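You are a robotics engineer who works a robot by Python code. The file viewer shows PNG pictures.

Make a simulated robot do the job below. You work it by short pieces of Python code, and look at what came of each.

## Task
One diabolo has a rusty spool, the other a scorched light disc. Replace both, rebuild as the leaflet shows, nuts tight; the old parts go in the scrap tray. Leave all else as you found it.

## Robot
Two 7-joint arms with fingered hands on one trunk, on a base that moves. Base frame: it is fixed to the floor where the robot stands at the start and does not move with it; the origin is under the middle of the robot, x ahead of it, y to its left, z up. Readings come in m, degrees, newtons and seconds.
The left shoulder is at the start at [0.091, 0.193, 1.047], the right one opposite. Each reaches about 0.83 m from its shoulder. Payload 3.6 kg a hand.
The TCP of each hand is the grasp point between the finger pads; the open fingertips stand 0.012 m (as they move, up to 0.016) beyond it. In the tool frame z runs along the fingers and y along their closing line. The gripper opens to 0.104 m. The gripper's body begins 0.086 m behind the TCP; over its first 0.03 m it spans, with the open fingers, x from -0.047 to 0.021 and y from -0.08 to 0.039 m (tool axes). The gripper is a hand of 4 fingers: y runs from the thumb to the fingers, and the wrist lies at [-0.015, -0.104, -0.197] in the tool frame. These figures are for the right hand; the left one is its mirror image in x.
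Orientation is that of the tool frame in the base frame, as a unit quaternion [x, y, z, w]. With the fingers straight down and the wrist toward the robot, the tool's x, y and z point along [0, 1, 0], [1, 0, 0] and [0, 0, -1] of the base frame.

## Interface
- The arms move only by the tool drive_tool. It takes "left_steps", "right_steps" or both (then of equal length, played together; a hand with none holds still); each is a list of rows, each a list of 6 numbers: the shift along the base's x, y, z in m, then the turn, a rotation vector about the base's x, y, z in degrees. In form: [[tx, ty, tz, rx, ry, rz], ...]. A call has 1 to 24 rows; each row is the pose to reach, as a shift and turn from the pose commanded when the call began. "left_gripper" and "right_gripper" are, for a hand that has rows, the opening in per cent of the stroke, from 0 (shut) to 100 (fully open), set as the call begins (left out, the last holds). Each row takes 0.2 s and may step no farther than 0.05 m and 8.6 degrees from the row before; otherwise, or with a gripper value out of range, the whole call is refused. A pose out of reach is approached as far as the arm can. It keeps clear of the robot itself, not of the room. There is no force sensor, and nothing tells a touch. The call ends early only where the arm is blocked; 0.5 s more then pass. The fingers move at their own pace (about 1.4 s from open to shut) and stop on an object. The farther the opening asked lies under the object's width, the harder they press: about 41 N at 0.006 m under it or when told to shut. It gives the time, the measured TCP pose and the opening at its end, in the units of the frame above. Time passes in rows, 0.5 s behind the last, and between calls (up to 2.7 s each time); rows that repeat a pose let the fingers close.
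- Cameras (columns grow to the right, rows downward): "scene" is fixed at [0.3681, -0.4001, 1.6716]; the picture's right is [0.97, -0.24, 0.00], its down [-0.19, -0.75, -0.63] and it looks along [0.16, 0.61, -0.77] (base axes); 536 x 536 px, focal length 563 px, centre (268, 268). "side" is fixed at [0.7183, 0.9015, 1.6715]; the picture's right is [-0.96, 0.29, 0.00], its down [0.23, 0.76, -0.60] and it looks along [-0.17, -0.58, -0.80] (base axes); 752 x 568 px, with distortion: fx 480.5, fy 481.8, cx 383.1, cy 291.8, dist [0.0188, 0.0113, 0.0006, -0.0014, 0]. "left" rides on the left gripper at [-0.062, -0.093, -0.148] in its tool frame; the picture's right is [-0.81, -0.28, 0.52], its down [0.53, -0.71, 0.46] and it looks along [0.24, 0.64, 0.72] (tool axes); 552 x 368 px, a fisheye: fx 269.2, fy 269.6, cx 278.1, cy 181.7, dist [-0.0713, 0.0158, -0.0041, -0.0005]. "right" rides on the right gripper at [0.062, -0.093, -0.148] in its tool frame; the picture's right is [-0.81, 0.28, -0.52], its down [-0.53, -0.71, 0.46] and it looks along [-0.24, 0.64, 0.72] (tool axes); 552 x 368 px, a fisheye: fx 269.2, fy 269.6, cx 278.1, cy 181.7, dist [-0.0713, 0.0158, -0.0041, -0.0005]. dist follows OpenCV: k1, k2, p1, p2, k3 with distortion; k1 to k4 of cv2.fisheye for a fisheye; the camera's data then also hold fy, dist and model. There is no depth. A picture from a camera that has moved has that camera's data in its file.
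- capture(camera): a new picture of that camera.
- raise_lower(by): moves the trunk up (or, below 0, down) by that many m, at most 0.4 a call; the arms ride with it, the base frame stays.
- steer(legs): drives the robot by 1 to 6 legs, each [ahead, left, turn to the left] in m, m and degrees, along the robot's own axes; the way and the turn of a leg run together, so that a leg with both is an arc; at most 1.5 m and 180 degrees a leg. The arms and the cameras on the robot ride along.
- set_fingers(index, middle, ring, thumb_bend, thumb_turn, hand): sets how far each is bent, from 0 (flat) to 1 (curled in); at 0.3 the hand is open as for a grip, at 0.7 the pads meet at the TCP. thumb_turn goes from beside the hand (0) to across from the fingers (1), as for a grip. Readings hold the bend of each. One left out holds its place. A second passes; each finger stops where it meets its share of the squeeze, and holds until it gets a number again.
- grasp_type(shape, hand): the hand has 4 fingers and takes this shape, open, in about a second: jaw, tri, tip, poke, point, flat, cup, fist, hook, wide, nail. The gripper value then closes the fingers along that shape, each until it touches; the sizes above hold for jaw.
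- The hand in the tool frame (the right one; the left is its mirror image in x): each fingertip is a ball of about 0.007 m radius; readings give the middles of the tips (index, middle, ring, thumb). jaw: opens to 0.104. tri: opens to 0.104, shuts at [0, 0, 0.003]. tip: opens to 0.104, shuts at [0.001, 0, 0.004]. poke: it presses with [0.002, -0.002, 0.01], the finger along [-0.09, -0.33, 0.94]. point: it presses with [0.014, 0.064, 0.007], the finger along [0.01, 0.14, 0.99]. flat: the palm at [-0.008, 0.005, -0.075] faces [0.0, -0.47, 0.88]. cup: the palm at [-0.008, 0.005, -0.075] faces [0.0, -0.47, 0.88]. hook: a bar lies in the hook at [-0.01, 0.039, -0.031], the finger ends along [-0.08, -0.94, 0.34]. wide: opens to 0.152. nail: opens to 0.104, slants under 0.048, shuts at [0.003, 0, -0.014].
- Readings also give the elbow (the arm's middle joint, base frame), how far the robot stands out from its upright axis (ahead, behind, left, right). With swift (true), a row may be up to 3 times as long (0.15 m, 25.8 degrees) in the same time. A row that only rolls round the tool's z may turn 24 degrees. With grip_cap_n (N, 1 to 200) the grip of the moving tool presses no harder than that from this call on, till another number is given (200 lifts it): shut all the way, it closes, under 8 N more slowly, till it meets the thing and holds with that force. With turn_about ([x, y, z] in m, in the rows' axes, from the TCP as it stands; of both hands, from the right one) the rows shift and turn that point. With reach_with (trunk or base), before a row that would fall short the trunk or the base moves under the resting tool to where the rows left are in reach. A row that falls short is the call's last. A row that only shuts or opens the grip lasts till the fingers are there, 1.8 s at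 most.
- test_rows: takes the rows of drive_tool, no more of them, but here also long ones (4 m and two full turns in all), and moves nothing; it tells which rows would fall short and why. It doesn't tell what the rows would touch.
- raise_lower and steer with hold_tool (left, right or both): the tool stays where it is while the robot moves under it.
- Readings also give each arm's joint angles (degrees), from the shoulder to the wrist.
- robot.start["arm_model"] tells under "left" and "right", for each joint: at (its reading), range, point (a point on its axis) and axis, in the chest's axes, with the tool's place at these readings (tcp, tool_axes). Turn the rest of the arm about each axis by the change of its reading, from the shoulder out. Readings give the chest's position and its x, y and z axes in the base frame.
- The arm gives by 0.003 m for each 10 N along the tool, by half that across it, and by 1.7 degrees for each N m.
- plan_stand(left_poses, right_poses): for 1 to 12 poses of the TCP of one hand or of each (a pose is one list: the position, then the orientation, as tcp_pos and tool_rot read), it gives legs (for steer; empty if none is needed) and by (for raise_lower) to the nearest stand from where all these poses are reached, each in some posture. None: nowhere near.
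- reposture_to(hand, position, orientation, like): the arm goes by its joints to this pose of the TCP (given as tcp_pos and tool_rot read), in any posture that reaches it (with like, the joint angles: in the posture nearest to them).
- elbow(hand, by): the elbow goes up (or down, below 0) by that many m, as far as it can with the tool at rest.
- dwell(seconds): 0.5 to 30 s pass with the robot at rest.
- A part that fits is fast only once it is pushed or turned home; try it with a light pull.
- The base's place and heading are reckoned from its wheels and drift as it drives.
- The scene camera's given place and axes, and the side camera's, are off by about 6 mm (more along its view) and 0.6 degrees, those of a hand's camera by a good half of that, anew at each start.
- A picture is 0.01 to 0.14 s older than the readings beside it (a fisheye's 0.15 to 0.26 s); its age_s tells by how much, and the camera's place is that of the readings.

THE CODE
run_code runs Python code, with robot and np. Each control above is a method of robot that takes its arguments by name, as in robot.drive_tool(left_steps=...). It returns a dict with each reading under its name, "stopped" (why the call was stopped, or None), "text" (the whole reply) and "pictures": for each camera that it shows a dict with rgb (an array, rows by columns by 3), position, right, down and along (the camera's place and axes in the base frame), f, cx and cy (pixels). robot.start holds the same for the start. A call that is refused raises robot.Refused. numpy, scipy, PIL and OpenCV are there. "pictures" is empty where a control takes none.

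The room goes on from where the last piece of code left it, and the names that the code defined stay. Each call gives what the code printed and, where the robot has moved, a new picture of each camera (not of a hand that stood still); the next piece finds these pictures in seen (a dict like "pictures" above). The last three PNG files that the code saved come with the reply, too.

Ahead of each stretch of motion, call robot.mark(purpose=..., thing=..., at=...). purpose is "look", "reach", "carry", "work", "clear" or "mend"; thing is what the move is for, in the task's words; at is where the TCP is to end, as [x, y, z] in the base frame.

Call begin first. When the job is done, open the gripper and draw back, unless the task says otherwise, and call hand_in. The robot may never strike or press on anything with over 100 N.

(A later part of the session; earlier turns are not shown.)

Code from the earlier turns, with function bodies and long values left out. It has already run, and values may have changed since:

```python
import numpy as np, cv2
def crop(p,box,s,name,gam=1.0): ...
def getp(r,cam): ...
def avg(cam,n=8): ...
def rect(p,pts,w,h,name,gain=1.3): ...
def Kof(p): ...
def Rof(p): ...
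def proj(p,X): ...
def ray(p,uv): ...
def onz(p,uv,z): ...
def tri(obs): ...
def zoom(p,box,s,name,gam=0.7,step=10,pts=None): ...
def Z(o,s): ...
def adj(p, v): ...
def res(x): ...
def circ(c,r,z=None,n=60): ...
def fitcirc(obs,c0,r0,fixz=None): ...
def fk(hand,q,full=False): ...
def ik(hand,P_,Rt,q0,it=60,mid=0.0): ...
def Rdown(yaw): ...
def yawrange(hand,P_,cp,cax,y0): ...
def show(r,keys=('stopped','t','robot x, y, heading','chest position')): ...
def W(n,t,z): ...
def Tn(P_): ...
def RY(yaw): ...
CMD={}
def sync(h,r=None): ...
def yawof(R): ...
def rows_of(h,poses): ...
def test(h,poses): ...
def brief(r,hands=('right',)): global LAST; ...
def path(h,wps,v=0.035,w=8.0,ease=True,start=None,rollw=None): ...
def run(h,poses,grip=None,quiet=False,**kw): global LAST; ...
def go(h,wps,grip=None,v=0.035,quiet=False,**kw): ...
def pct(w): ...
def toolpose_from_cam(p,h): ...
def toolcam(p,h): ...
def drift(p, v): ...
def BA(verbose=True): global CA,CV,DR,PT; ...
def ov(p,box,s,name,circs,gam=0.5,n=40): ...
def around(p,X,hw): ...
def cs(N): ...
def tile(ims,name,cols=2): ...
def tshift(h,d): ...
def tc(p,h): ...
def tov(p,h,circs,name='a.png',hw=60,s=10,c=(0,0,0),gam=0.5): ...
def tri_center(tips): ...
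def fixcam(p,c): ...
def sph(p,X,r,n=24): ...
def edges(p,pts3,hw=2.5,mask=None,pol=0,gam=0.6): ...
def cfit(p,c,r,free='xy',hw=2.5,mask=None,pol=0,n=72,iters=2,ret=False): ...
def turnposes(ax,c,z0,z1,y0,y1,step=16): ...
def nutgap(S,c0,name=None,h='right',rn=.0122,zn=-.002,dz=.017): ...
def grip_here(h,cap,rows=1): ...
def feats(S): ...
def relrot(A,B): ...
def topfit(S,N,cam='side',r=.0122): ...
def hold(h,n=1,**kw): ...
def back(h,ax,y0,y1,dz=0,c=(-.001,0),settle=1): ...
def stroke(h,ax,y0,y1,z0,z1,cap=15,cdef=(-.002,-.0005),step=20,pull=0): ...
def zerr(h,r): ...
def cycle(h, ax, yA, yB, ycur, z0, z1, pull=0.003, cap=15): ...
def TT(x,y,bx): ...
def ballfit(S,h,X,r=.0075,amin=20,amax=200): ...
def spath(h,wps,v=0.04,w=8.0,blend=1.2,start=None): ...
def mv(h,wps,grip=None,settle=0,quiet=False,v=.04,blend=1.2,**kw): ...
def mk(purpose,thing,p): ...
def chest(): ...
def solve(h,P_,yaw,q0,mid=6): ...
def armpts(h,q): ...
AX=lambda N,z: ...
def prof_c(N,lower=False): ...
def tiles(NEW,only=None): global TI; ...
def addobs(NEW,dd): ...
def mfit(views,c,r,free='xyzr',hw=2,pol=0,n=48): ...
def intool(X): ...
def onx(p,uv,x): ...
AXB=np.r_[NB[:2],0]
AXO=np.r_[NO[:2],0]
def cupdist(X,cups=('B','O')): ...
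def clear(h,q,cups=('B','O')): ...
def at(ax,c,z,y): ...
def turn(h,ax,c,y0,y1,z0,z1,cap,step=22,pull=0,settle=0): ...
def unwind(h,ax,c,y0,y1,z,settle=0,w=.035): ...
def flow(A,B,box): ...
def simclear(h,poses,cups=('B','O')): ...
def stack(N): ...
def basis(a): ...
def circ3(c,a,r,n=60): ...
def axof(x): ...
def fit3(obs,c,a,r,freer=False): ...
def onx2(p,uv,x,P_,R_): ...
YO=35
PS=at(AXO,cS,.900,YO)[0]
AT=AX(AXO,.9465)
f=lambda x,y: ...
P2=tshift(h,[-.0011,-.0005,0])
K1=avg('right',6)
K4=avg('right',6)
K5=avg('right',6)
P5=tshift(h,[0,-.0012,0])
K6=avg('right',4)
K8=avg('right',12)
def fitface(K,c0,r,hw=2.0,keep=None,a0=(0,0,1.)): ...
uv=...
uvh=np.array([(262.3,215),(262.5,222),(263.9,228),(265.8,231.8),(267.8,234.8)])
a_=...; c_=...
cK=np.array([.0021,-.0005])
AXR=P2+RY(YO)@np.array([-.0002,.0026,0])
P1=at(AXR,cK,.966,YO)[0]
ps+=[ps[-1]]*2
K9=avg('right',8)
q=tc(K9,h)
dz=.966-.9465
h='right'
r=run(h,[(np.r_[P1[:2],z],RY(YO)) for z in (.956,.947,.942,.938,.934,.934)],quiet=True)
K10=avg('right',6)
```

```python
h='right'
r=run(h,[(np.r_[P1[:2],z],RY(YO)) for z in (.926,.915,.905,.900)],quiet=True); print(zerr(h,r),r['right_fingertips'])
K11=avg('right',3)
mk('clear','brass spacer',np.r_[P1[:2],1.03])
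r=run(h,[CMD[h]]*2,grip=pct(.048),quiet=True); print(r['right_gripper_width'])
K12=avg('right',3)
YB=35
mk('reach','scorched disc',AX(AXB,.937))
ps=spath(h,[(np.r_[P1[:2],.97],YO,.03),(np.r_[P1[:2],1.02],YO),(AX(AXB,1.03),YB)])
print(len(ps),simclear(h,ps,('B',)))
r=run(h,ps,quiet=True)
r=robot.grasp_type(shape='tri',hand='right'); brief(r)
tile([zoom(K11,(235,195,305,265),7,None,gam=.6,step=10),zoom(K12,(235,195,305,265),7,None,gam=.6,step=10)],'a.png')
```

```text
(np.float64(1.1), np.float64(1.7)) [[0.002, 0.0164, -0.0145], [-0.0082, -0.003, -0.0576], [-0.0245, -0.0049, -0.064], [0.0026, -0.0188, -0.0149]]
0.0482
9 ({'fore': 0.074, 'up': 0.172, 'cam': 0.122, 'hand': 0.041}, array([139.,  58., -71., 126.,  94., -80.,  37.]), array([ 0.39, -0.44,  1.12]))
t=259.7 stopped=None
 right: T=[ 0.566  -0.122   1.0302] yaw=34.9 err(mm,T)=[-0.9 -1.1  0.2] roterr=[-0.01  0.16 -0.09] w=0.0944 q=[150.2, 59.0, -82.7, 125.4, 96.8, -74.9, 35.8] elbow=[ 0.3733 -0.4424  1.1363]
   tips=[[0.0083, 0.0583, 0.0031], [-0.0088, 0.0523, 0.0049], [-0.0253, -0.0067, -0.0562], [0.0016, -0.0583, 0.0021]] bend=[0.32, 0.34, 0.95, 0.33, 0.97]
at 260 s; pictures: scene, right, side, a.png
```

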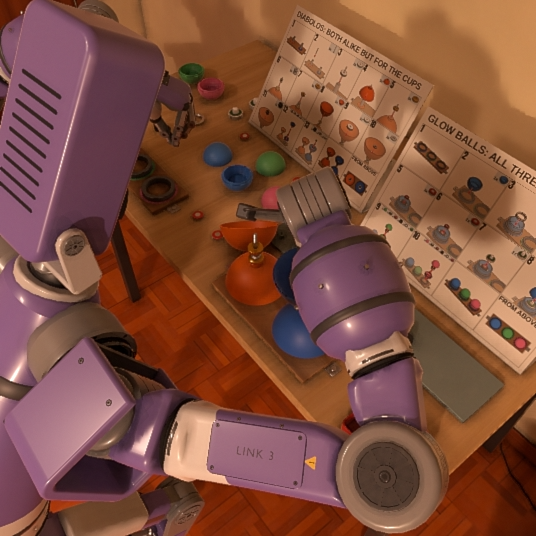

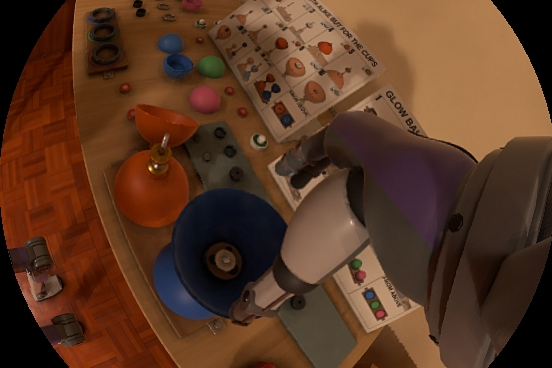

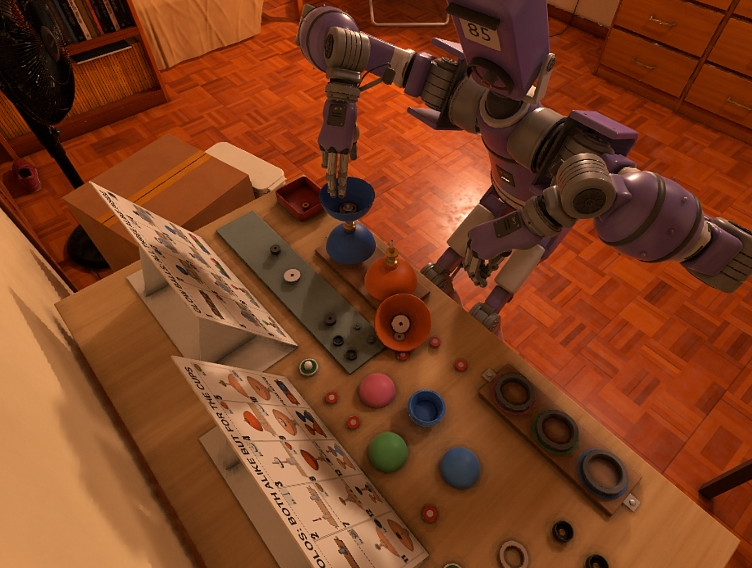

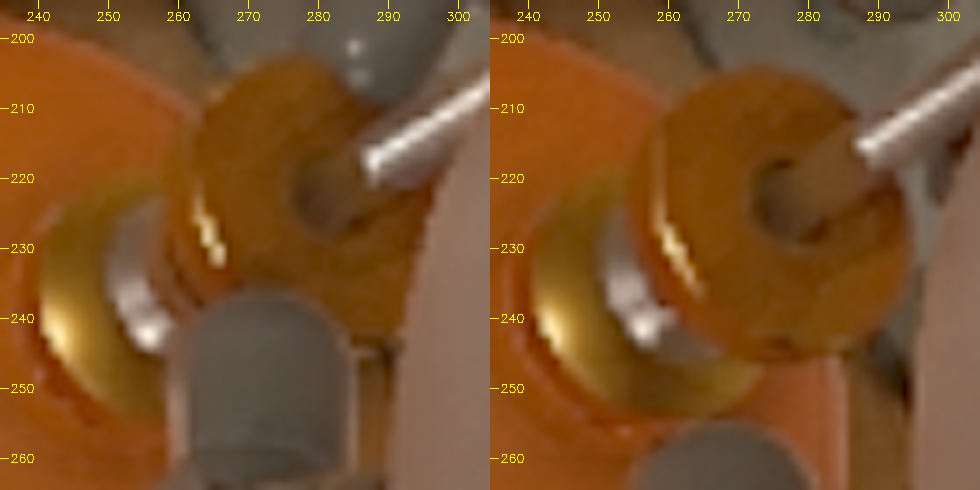

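```python
h='right'
D1=avg('right',12); q=tc(D1,h)
dz=1.03-.935
x,e,n_=cfit(q,np.r_[0,0,dz],.02,'xy',hw=3); print('disc',x,e,n_)
x2,e,n_=cfit(q,np.r_[0,0,dz-.0016],.0112,'xy',hw=2); print('washer',x2,e,n_)
x3,e,n_=cfit(q,np.r_[0,0,1.03-.9735],.06,'xyz',hw=3,mask=lambda uv,i:uv[0]<270 and not(uv[0]>228 and uv[1]>280)); print('rim',x3,e,n_)
tov(D1,h,[circ(x[:3],.02),circ(x2[:3],.0112),circ([*x2[:2],1.03-.9465],.003),circ([*x[:2],dz+.01],.02)],name='a.png',hw=30,s=15,c=(0,0,dz),gam=.45)
Sc=fixcam(avg('scene',8),'scene'); Ss=fixcam(avg('side',8),'side')
a=ov(Sc,around(Sc,AX(AXO,.91),24),10,None,[circ(AT,.003),circ(AX(AXO,.91),.014)])
b=ov(Ss,around(Ss,AX(AXO,.91),24),10,None,[circ(AT,.003),circ(AX(AXO,.91),.014)])
tile([a,b],'b.png')
```

```text
disc [ 0.0012 -0.0005  0.095   0.02  ] 0.355 52
washer [0.0001 0.0004 0.0934 0.0112] 0.166 72
rim [ 0.0002 -0.0001  0.0559  0.06  ] 0.114 40
at 278 s; pictures: a.png, b.png
```

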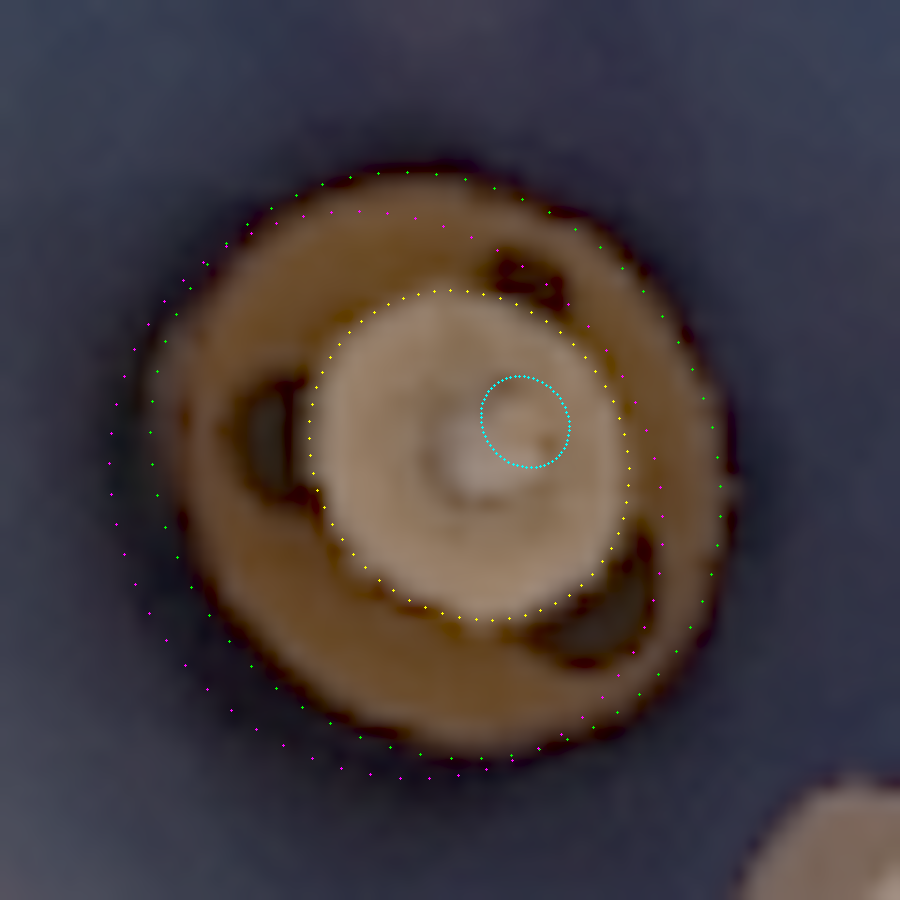

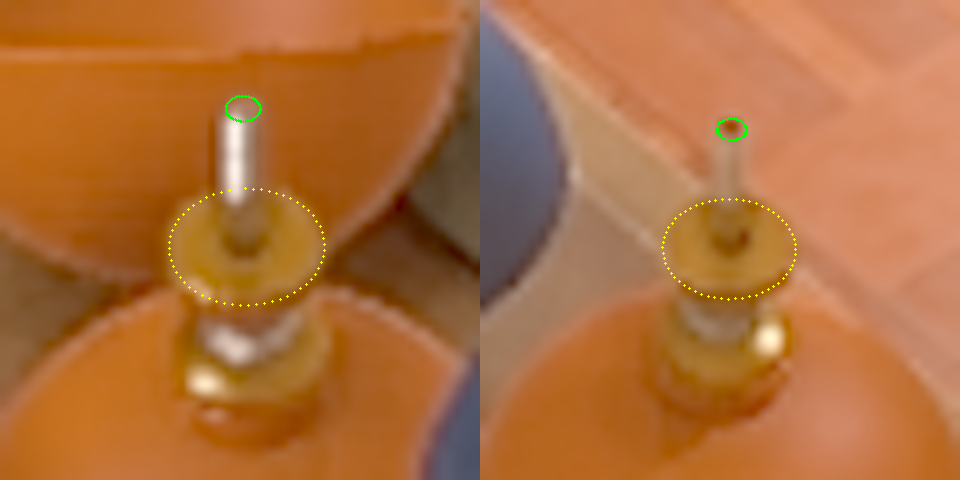

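```python
h='right'
PB=tshift(h,[.0001,-.0002,0])
r=run(h,[(np.r_[PB[:2],z],RY(YB)) for z in (1.026,1.018,1.008,.996,.98,.964,.952,.945,.942,.942)],grip=pct(.041),grip_cap_n=200); print(zerr(h,r),tri_center(r['right_fingertips']))
D2=avg('right',6); q=tc(D2,h); dz=.942-.935; tips=np.array(r['right_fingertips'])
x2,e,n_=cfit(q,np.r_[0,0,dz-.0016],.0112,'xy',hw=2.5,mask=lambda uv,i:uv[0]<283); print('washer',x2,e,n_)
x3,e,n_=cfit(q,np.r_[0,0,.942-.9735],.06,'xyz',hw=3,mask=lambda uv,i:uv[0]<270); print('rim',x3,e,n_)
tov(D2,h,[circ([0,0,dz],.02),circ(x2[:3],.0112),circ(x3[:3],.06,n=200)]+[sph(q,tips[i],.007) for i in (0,1,3)],name='a.png',hw=110,s=4,c=(0,0,-.01),gam=.45)
```

```text
t=282.8 stopped=None
 right: T=[ 0.5672 -0.1222  0.9439] yaw=34.9 err(mm,T)=[ 0.5 -1.3  1.9] roterr=[ 0.    0.   -0.09] w=0.0407 q=[139.4, 62.8, -87.1, 133.3, 82.8, -67.2, 39.7] elbow=[ 0.3717 -0.4569  1.1002]
   tips=[[0.0072, 0.027, 0.0039], [-0.009, 0.027, 0.004], [-0.0244, -0.0068, -0.0552], [0.0002, -0.0268, 0.0037]] bend=[0.55, 0.55, 0.95, 0.54, 1.0]
(np.float64(1.9), np.float64(3.1)) (array([-0.0009,  0.0007]), np.float64(0.027520505406415027))
washer [0.001  0.0007 0.0054 0.0112] 0.271 72
rim [-0.0001  0.0014 -0.0306  0.06  ] 0.062 24
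at 287 s; pictures: scene, right, side, a.png
```

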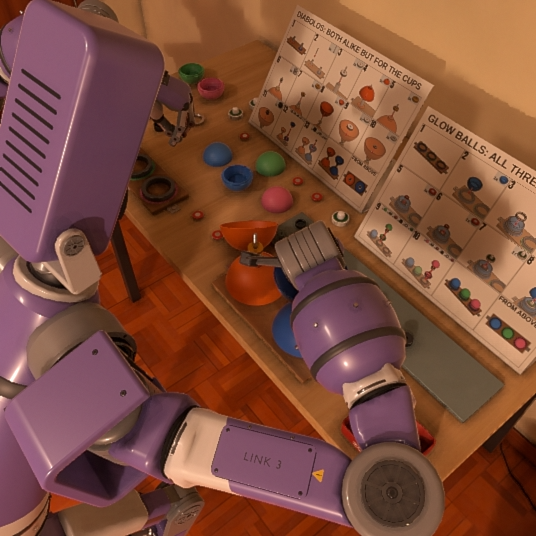

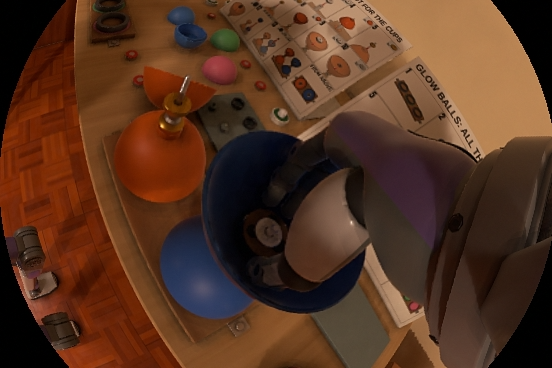

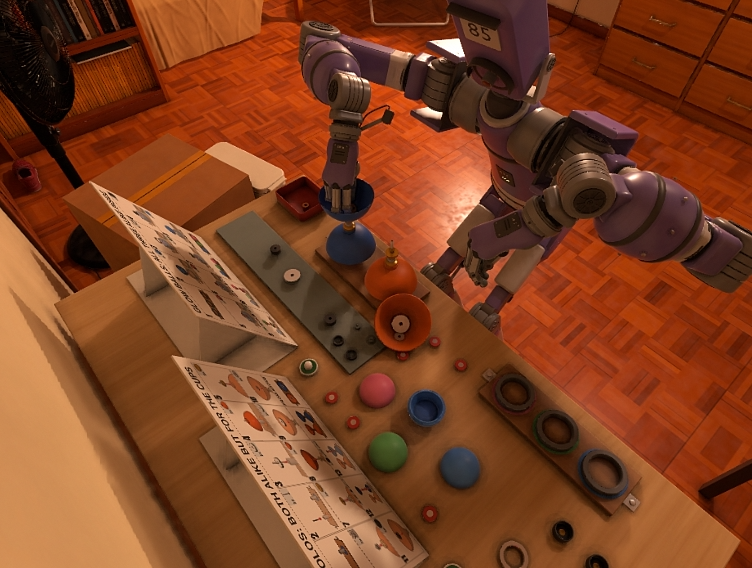

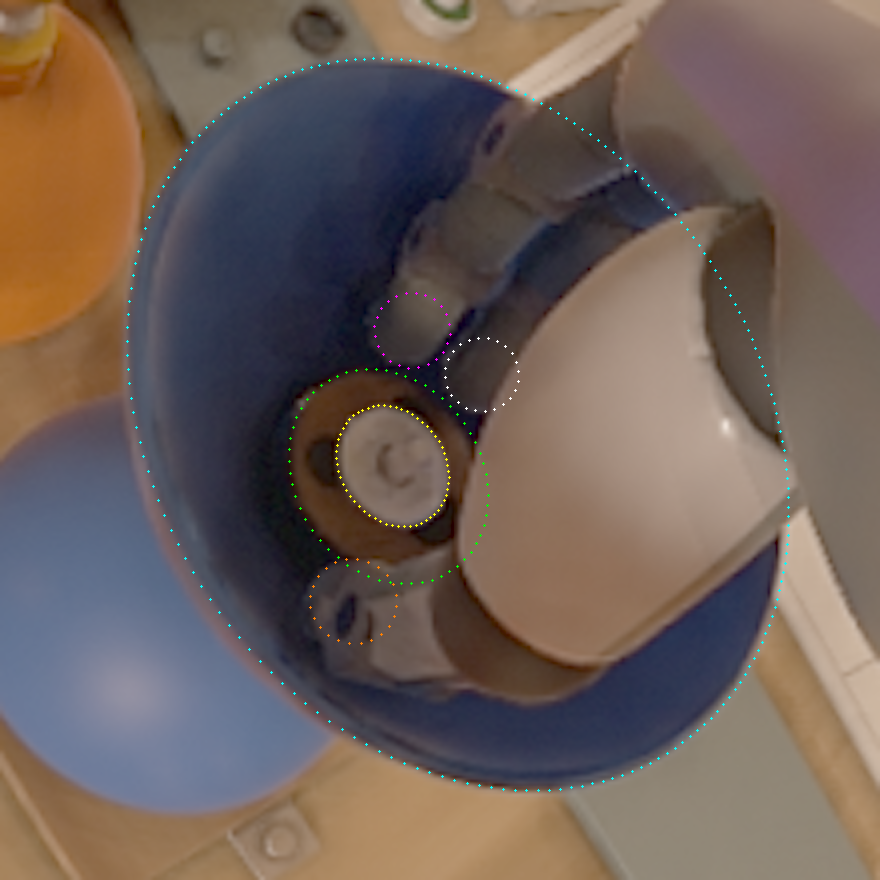

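```python
Ss2=fixcam(avg('side',8),'side'); Sc2=fixcam(avg('scene',4),'scene')
print('side rim R',flow(Ss,Ss2,(362,185,380,215)),'rim L',flow(Ss,Ss2,(315,195,330,215)),'bottom',flow(Ss,Ss2,(335,214,362,228)),'lower cup',flow(Ss,Ss2,(325,240,350,268)))
tile([zoom(Ss,(305,160,395,250),6,None,gam=.5),zoom(Ss2,(305,160,395,250),6,None,gam=.5)],'a.png')
zoom(D2,(225,150,335,300),7,'b.png',gam=.35)
r=robot.capture(camera='left'); print(r['text'][:1500])
```

```text
side rim R [-0.21  0.04] rim L [-0.89  1.08] bottom [-0.13  0.17] lower cup [0.06 0.15]
taken
at 300 s; pictures: a.png, b.png
```

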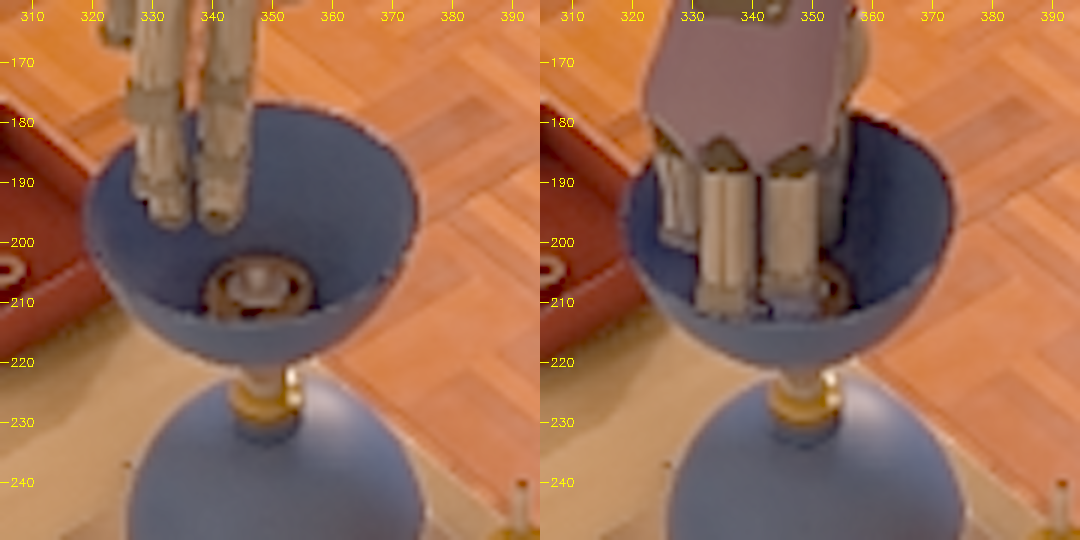

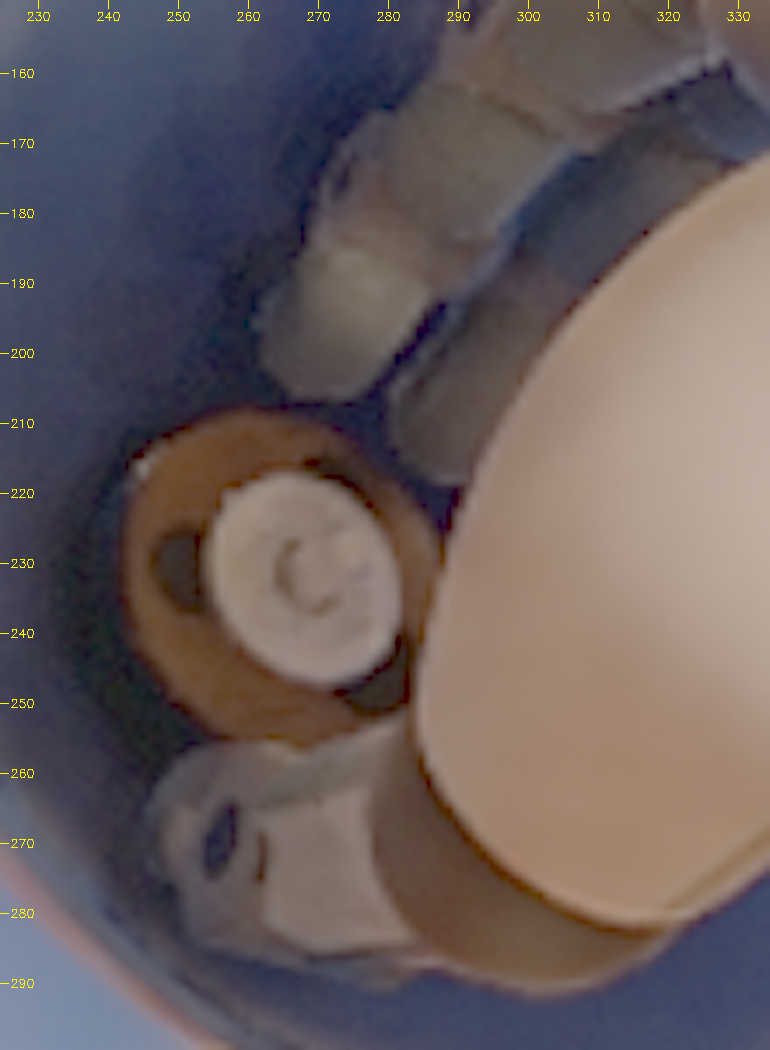

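```python
h='right'
PB2=tshift(h,[.0002,.0005,0])
r=run(h,[(np.r_[PB2[:2],z],RY(YB)) for z in (.9395,.9375,.9375)]); print(zerr(h,r),tri_center(r['right_fingertips']))
def incup(D,zc):
    q=tc(D,'right')
    x3,e3,n_=cfit(q,np.r_[0,0.001,zc-.9741],.06,'xyz',hw=3,mask=lambda uv,i:uv[0]<270 or uv[1]>295,n=120)
    x2,e2,n2=cfit(q,np.r_[x3[:2],x3[2]+.0373],.0112,'xy',hw=3,mask=lambda uv,i:uv[0]<283)
    print('rim',x3,e3,n_,'-> tcp z',round(.9741+x3[2],4),'washer',x2,e2); return q,x3,x2
D3=avg('right',4); q,x3,x2=incup(D3,.939); incup(D2,.9435); tips=np.array(r['right_fingertips'])
tov(D3,h,[circ([*x2[:2],x2[2]+.0016],.02),circ(x2[:3],.0112),circ(x3[:3],.06,n=200)]+[sph(q,tips[i],.007) for i in (0,1,3)],name='a.png',hw=110,s=4,c=(0,0,-.01),gam=.45)
```

```text
t=303.9 stopped=None
 right: T=[ 0.5676 -0.1211  0.9419] yaw=34.9 err(mm,T)=[ 0.6 -0.6  4.4] roterr=[-0.01  0.16 -0.09] w=0.0405 q=[138.4, 62.5, -87.2, 133.3, 82.0, -67.1, 40.0] elbow=[ 0.3754 -0.4544  1.0987]
   tips=[[0.0072, 0.027, 0.0039], [-0.009, 0.0259, 0.0041], [-0.0244, -0.0068, -0.0552], [-0.0013, -0.0256, 0.0023]] bend=[0.55, 0.55, 0.95, 0.54, 1.0]
(np.float64(4.4), np.float64(4.3)) (array([0.0008, 0.001 ]), np.float64(0.026727989581565213))
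rim [-0.0004  0.0017 -0.0322  0.06  ] 0.05 60 -> tcp z 0.9419 washer [-0.0004  0.0019  0.0051  0.0112] 0.23
rim [-0.0001  0.0014 -0.0306  0.06  ] 0.086 61 -> tcp z 0.9435 washer [0.0004 0.0016 0.0067 0.0112] 0.212
at 307 s; pictures: scene, side, a.png
```

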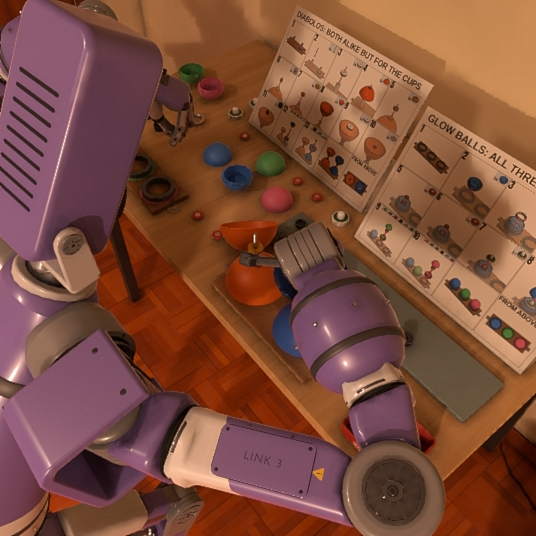

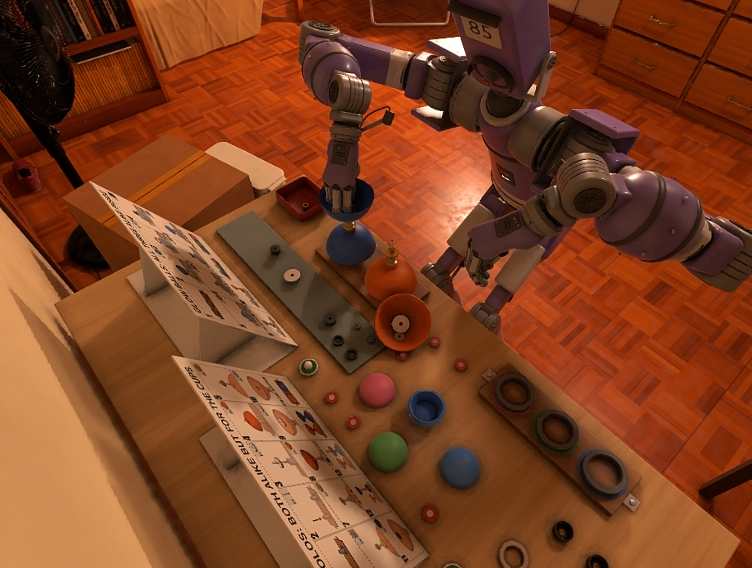

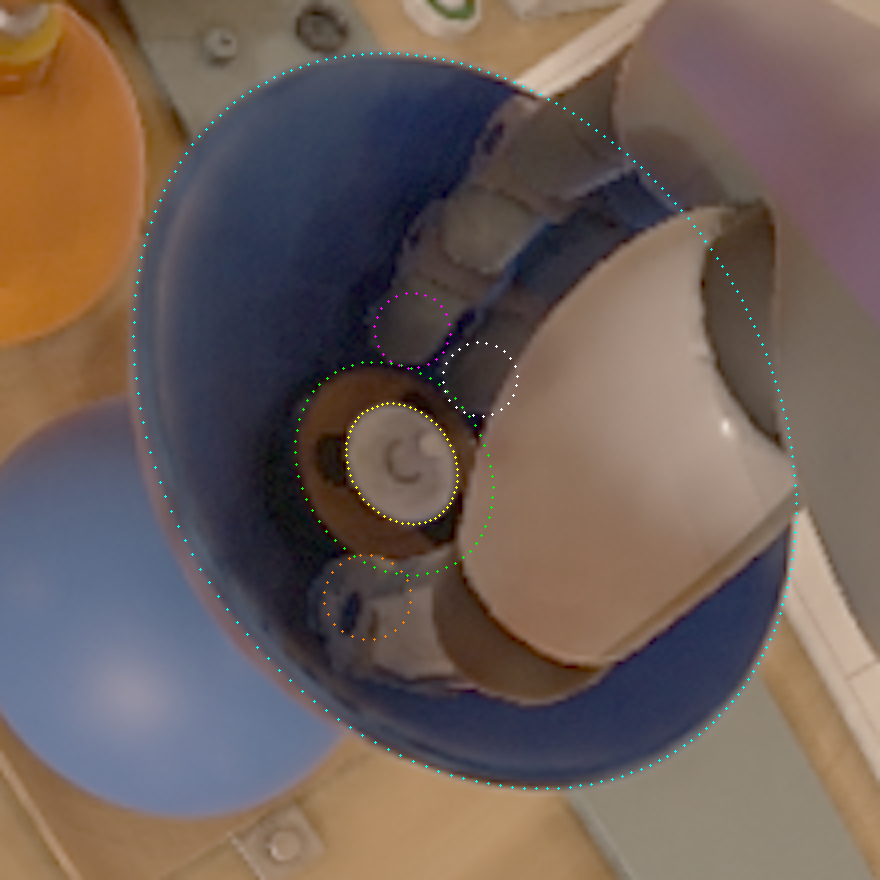

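```python
h='right'
PB3=tshift(h,[0,.0005,0])
r=run(h,[(np.r_[PB3[:2],z],RY(YB)) for z in (.9365,.9355,.935,.935,.935)],grip=0,grip_cap_n=12); print(zerr(h,r),tri_center(r['right_fingertips']))
D4=avg('right',3); q,x3,x2=incup(D4,.939); tips=np.array(r['right_fingertips'])
tov(D4,h,[circ([*x2[:2],x2[2]+.0016],.02),circ(x2[:3],.0112),circ(x3[:3],.06,n=200)]+[sph(q,tips[i],.007) for i in (0,1,3)],name='a.png',hw=60,s=8,c=(0,0,0),gam=.4)
```

```text
t=311.8 stopped=None
 right: T=[ 0.5676 -0.1205  0.9405] yaw=34.9 err(mm,T)=[ 0.2 -0.3  5.5] roterr=[ 0.28 -0.38 -0.09] w=0.0255 q=[138.0, 62.7, -87.3, 133.7, 81.0, -66.4, 40.4] elbow=[ 0.3737 -0.456   1.1001]
   tips=[[0.0087, 0.0186, 0.0041], [-0.0097, 0.0176, 0.0041], [-0.0251, -0.0072, -0.0558], [0.0009, -0.0203, 0.0016]] bend=[0.61, 0.61, 0.95, 0.59, 1.0]
(np.float64(5.5), np.float64(5.1)) (array([0.0005, 0.    ]), np.float64(0.020319933011753544))
rim [ 0.0005  0.002  -0.0339  0.06  ] 0.239 22 -> tcp z 0.9402 washer [0.0004 0.0024 0.0034 0.0112] 0.293
at 314 s; pictures: scene, right, side, a.png
```

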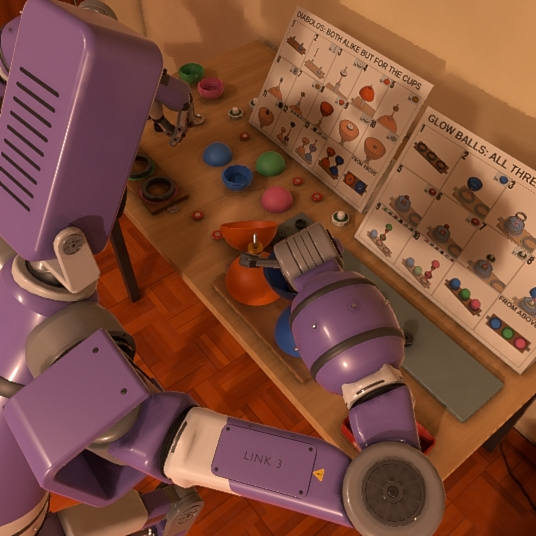

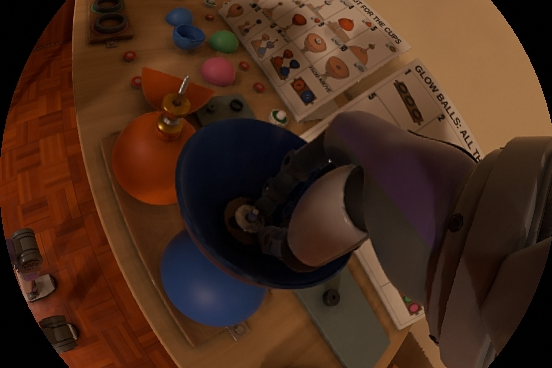

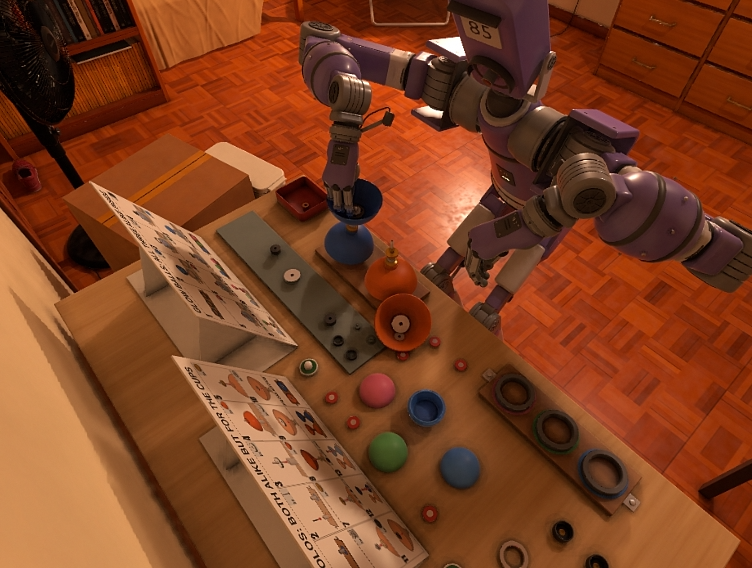

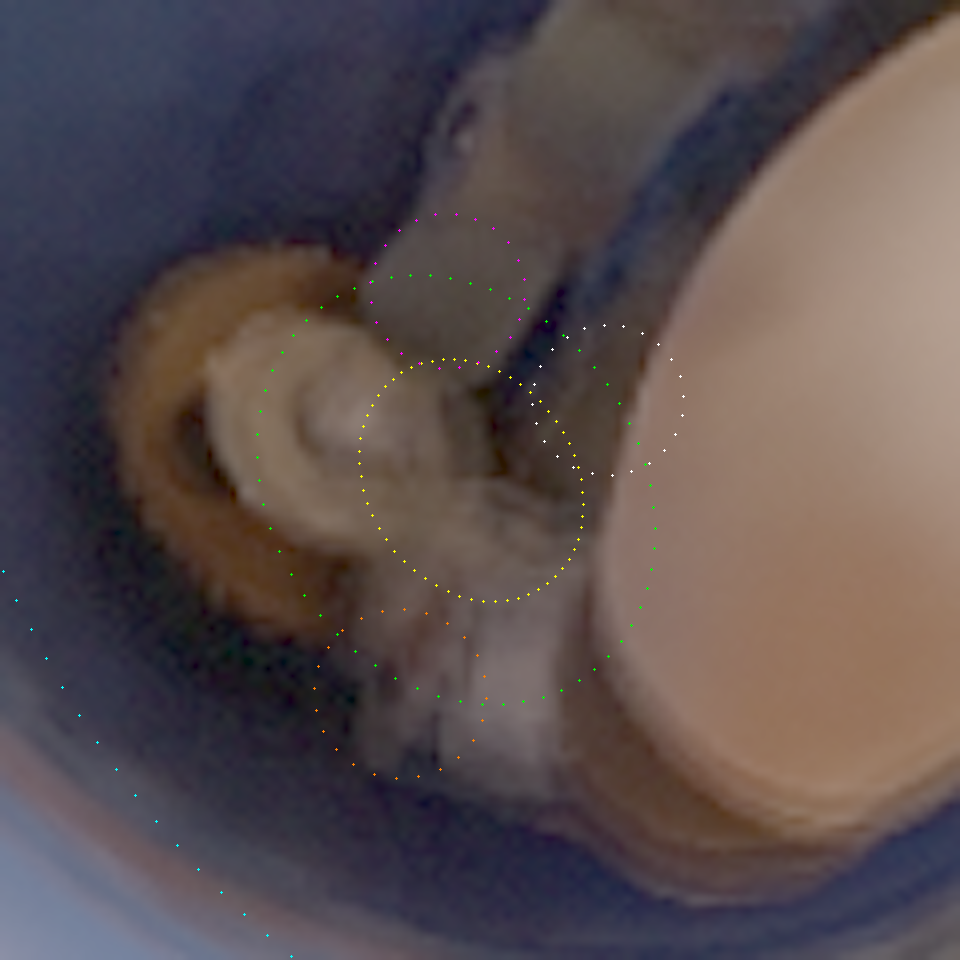

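```python
h='right'
mk('mend','scorched disc',np.r_[PB3[:2],.965])
r=run(h,[(np.r_[PB3[:2],z],RY(YB)) for z in (.940,.944,.949,.955,.961,.965,.965)],grip=pct(.034)); print(zerr(h,r))
```

```text
t=316.5 stopped=None
 right: T=[ 0.5682 -0.121   0.9643] yaw=34.8 err(mm,T)=[ 0.8 -0.8 -0.7] roterr=[-0.18  0.15 -0.2 ] w=0.0343 q=[141.3, 61.8, -86.1, 131.7, 85.9, -68.8, 38.9] elbow=[ 0.3762 -0.4528  1.1139]
   tips=[[0.0095, 0.0241, 0.0035], [-0.0089, 0.0231, 0.0035], [-0.0251, -0.0072, -0.0558], [-0.0003, -0.0256, 0.0029]] bend=[0.57, 0.57, 0.95, 0.57, 1.0]
(np.float64(-0.7), np.float64(-1.2))
at 317 s; pictures: scene, right, side
```

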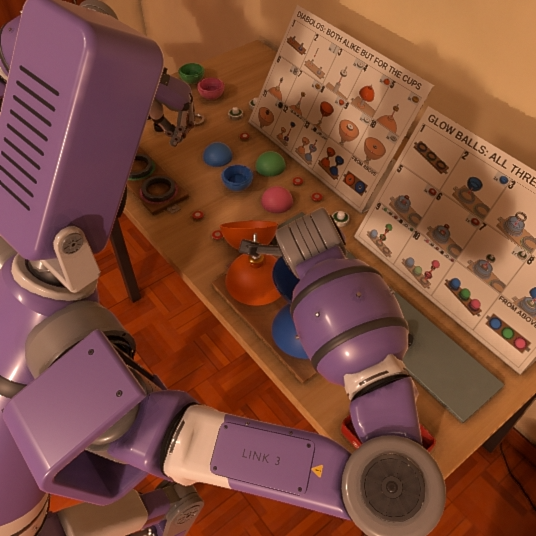

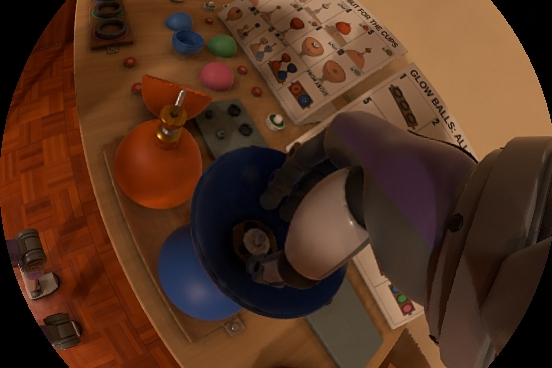

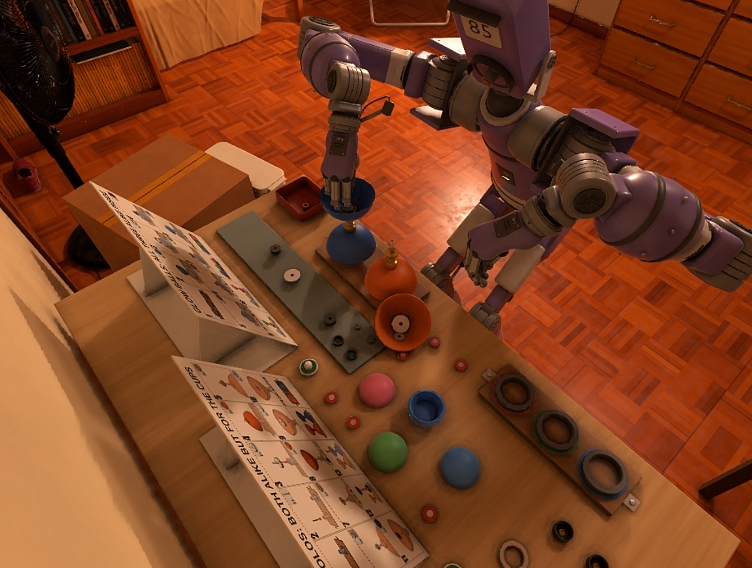

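```python
h='right'
D5=avg('right',3); q,x3,x2=incup(D5,.9645)
def onx(q,uv,x):
    d=ray(q,uv); o=q['position']; return o+d*(x-o[0])/d[0]
print(list(robot.start.keys()))
print({k:(v if k!='arm_model' and k not in('pictures','text') else '...') for k,v in robot.start.items() if 'hand' in k or 'finger' in k})
zoom(K1,(235,125,345,300),5,'a.png',gam=.5)
zoom(K5,(235,115,345,325),5,'b.png',gam=.5)
zoom(K4,(235,115,345,325),5,'c.png',gam=.5)
```

```text
rim [ 0.0004 -0.0009 -0.0131  0.06  ] 0.089 69 -> tcp z 0.961 washer [-0.0001 -0.0005  0.0242  0.0112] 0.141
['stopped', 'text', 't', 'left_tcp_pos', 'left_tool_rot', 'left_gripper_width', 'left_shape', 'left_bend', 'left_fingertips', 'left_joint angles', 'left_elbow', 'right_tcp_pos', 'right_tool_rot', 'right_gripper_width', 'right_shape', 'right_bend', 'right_fingertips', 'right_joint angles', 'right_elbow', 'trunk travel left (down, up)', 'robot x, y, heading', 'stands out', 'chest position', 'chest axes', 'pictures', 'arm_model']
{'left_fingertips': [[-0.006, 0.0582, 0.0029], [0.0108, 0.0589, 0.0037], [0.0277, 0.0603, 0.0008], [-0.0003, -0.059, 0.0016]], 'right_fingertips': [[0.0058, 0.0578, 0.003], [-0.0113, 0.0592, 0.0038], [-0.0273, 0.0589, 0.0], [0.0001, -0.0594, 0.0018]]}
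at 317 s; pictures: a.png, b.png, c.png
```

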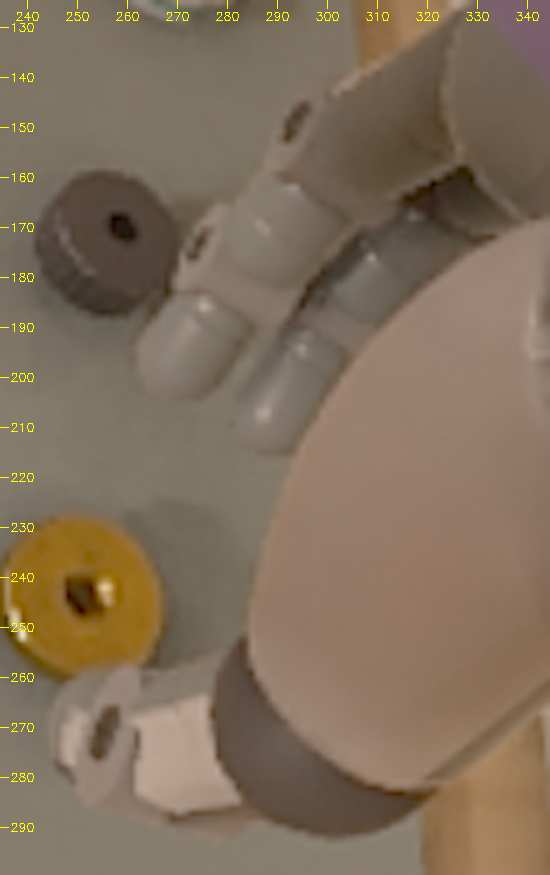

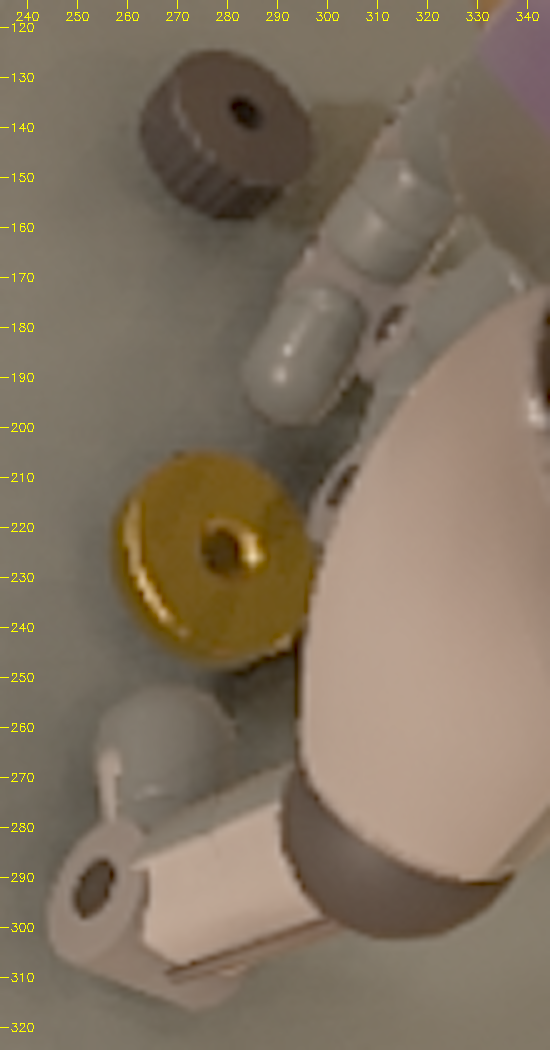

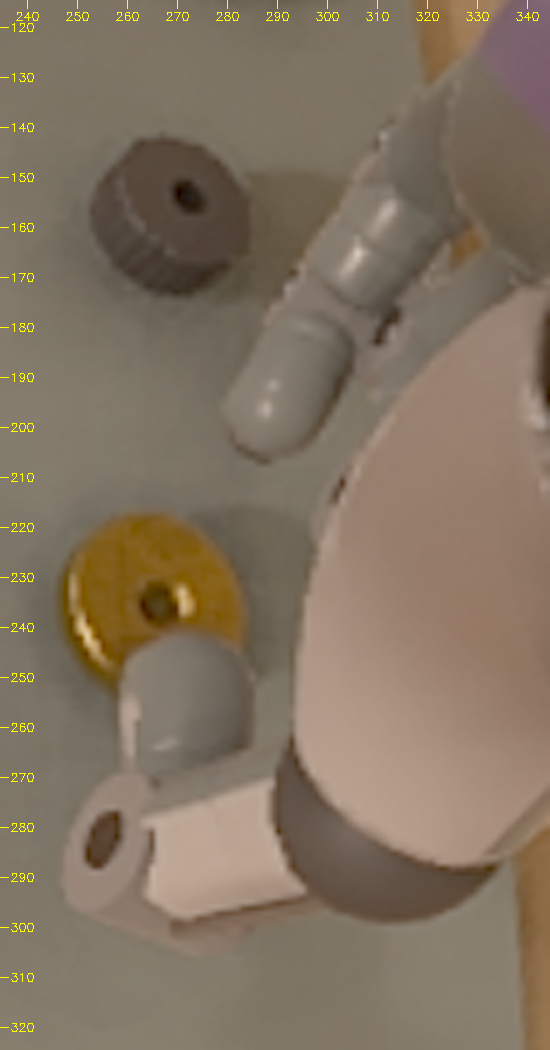

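```python
Ss3=fixcam(avg('side',8),'side'); Sc3=fixcam(avg('scene',8),'scene')
print('side rim R',flow(Ss,Ss3,(362,185,380,215)),'bottom',flow(Ss,Ss3,(335,214,362,228)),'spacer',flow(Ss,Ss3,(342,222,358,235)),'lower cup',flow(Ss,Ss3,(325,240,350,268)),flow(Ss,Ss3,(355,228,380,258)))
print('scene lower cup',flow(Sc,Sc3,(268,320,286,350)),flow(Sc,Sc3,(280,345,300,360)))
tile([zoom(Ss,(305,170,395,275),5,None,gam=.5),zoom(Ss3,(305,170,395,275),5,None,gam=.5)],'a.png')
q=tc(K1,'right')
print('tri .0435: idx DIP',onx(q,(274,173),.016),'PIP',onx(q,(293.5,149),.017),'thumb IP',onx(q,(255.5,271),.009))
q=tc(K5,'right'); print('nail .045: thumb IP',onx(q,(253.3,292.3),.0105),'outer',onx(q,(249,307),.0105),'low',onx(q,(244,296),.0105),'idx DIP',onx(q,(295,166),.009),onx(q,(312,137),.01))
q=tc(K4,'right'); print('nail .032: thumb IP',onx(q,(255.3,282.5),.0105),'outer',onx(q,(251,297),.0105),'low',onx(q,(247,287),.0105),'idx DIP',onx(q,(292.5,171),.0095),onx(q,(311,142),.0105))
q=tc(K8,'right'); zoom(K8,(235,115,345,325),5,'b.png',gam=.5)
```

```text
side rim R [ 0.22 -0.15] bottom [ 0.09 -0.19] spacer [ 0.17 -0.09] lower cup [ 0.23 -0.04] [ 0.13 -0.09]
scene lower cup [-0.18  0.29] [-0.87  0.07]
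tri .0435: idx DIP [ 0.016   0.0413 -0.0043] PIP [ 0.017   0.0472 -0.0294] thumb IP [ 0.009  -0.0397 -0.0183]
nail .045: thumb IP [ 0.0105 -0.055  -0.0292] outer [ 0.0105 -0.0634 -0.0304] low [ 0.0105 -0.056  -0.0189] idx DIP [ 0.009   0.0415 -0.0222] [ 0.01   0.06  -0.038]
nail .032: thumb IP [ 0.0105 -0.0491 -0.0274] outer [ 0.0105 -0.0576 -0.0285] low [ 0.0105 -0.0505 -0.0184] idx DIP [ 0.0095  0.036  -0.0221] [ 0.0105  0.0518 -0.04  ]
at 317 s; pictures: a.png, b.png
```

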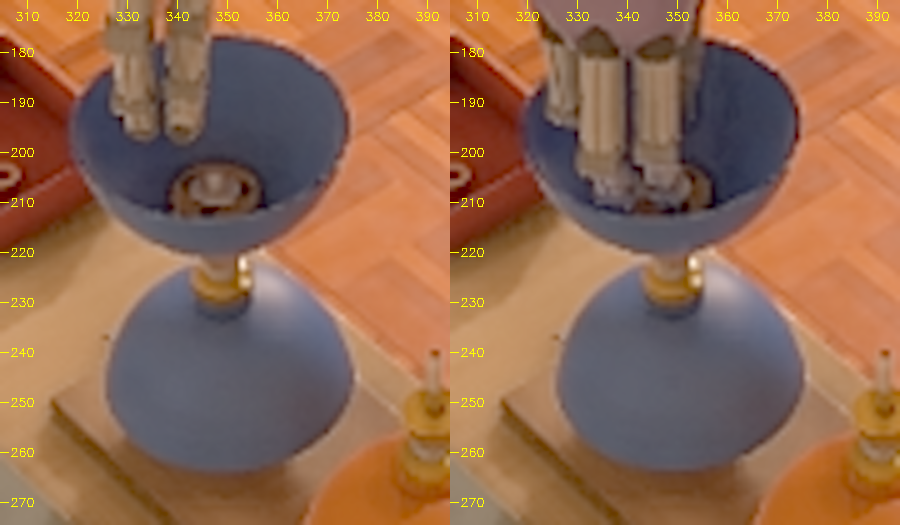

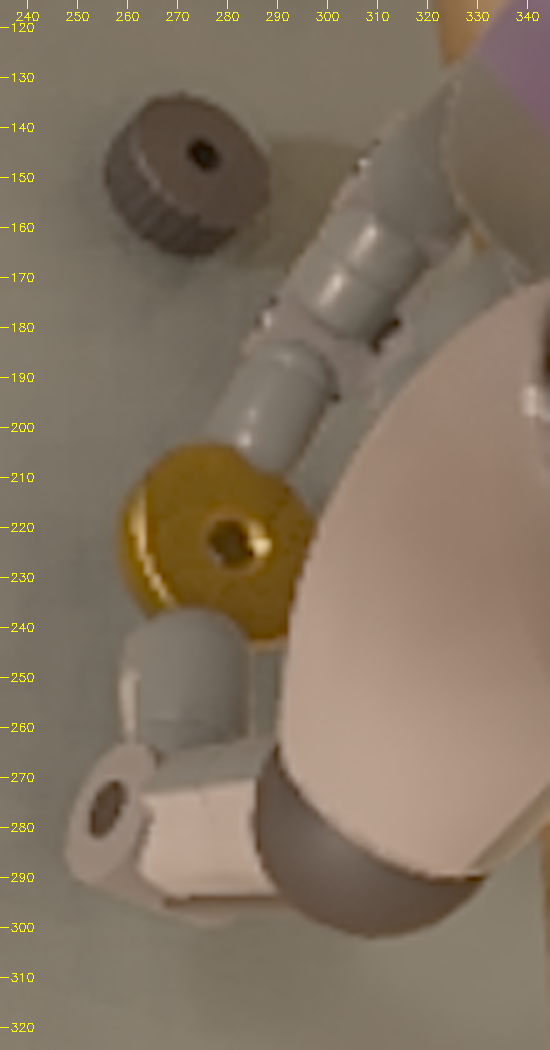

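```python
h='right'
mk('reach','scorched disc',AX(AXB,.938))
r=run(h,[(np.r_[PB3[:2],z],RY(YB)) for z in (.978,.993,1.0)],quiet=True)
r=robot.grasp_type(shape='tip',hand='right'); brief(r)
PB4=at(PB,np.array([.0008,0]),1.0,YB)[0]
r=run(h,[(np.r_[PB4[:2],z],RY(YB)) for z in (1.0,.997,.99,.978,.964,.953,.946,.9425,.9425)],grip=pct(.040),grip_cap_n=200); print(zerr(h,r))
D6=avg('right',4); q,x3,x2=incup(D6,.943); tips=np.array(r['right_fingertips'])
tov(D6,h,[circ([*x2[:2],x2[2]+.0016],.02),circ(x2[:3],.0112),circ(x3[:3],.06,n=200)]+[sph(q,tips[i],.007) for i in (0,3)],name='a.png',hw=110,s=4,c=(0,0,-.01),gam=.4)
```

```text
t=318.4 stopped=None
 right: T=[ 0.5666 -0.1202  1.0016] yaw=34.8 err(mm,T)=[-0.8  0.   1.6] roterr=[-0.09  0.07 -0.2 ] w=0.0913 q=[144.7, 60.2, -82.6, 129.0, 91.5, -72.7, 37.8] elbow=[ 0.3785 -0.4474  1.1245]
   tips=[[0.001, 0.0587, 0.0022], [-0.0091, -0.0037, -0.0418], [-0.0251, -0.0072, -0.0558], [-0.001, -0.0587, 0.0024]] bend=[0.31, 0.9, 0.95, 0.34, 0.98]
t=320.9 stopped=None
 right: T=[ 0.5667 -0.1216  0.9436] yaw=34.8 err(mm,T)=[-0.4  0.   1.1] roterr=[-0.09  0.07 -0.2 ] w=0.0395 q=[138.5, 62.6, -87.5, 133.4, 82.0, -66.9, 40.0] elbow=[ 0.3731 -0.4558  1.1056]
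   tips=[[-0.0004, 0.0267, 0.0047], [-0.0099, -0.0032, -0.0474], [-0.0251, -0.0069, -0.0548], [-0.0001, -0.0264, 0.0029]] bend=[0.54, 0.93, 0.95, 0.54, 1.0]
(np.float64(1.1), np.float64(-0.7))
rim [ 0.0011 -0.0014 -0.0312  0.06  ] 0.081 65 -> tcp z 0.9429 washer [ 0.0006 -0.0009  0.0061  0.0112] 0.102
at 321 s; pictures: scene, right, side, a.png
```

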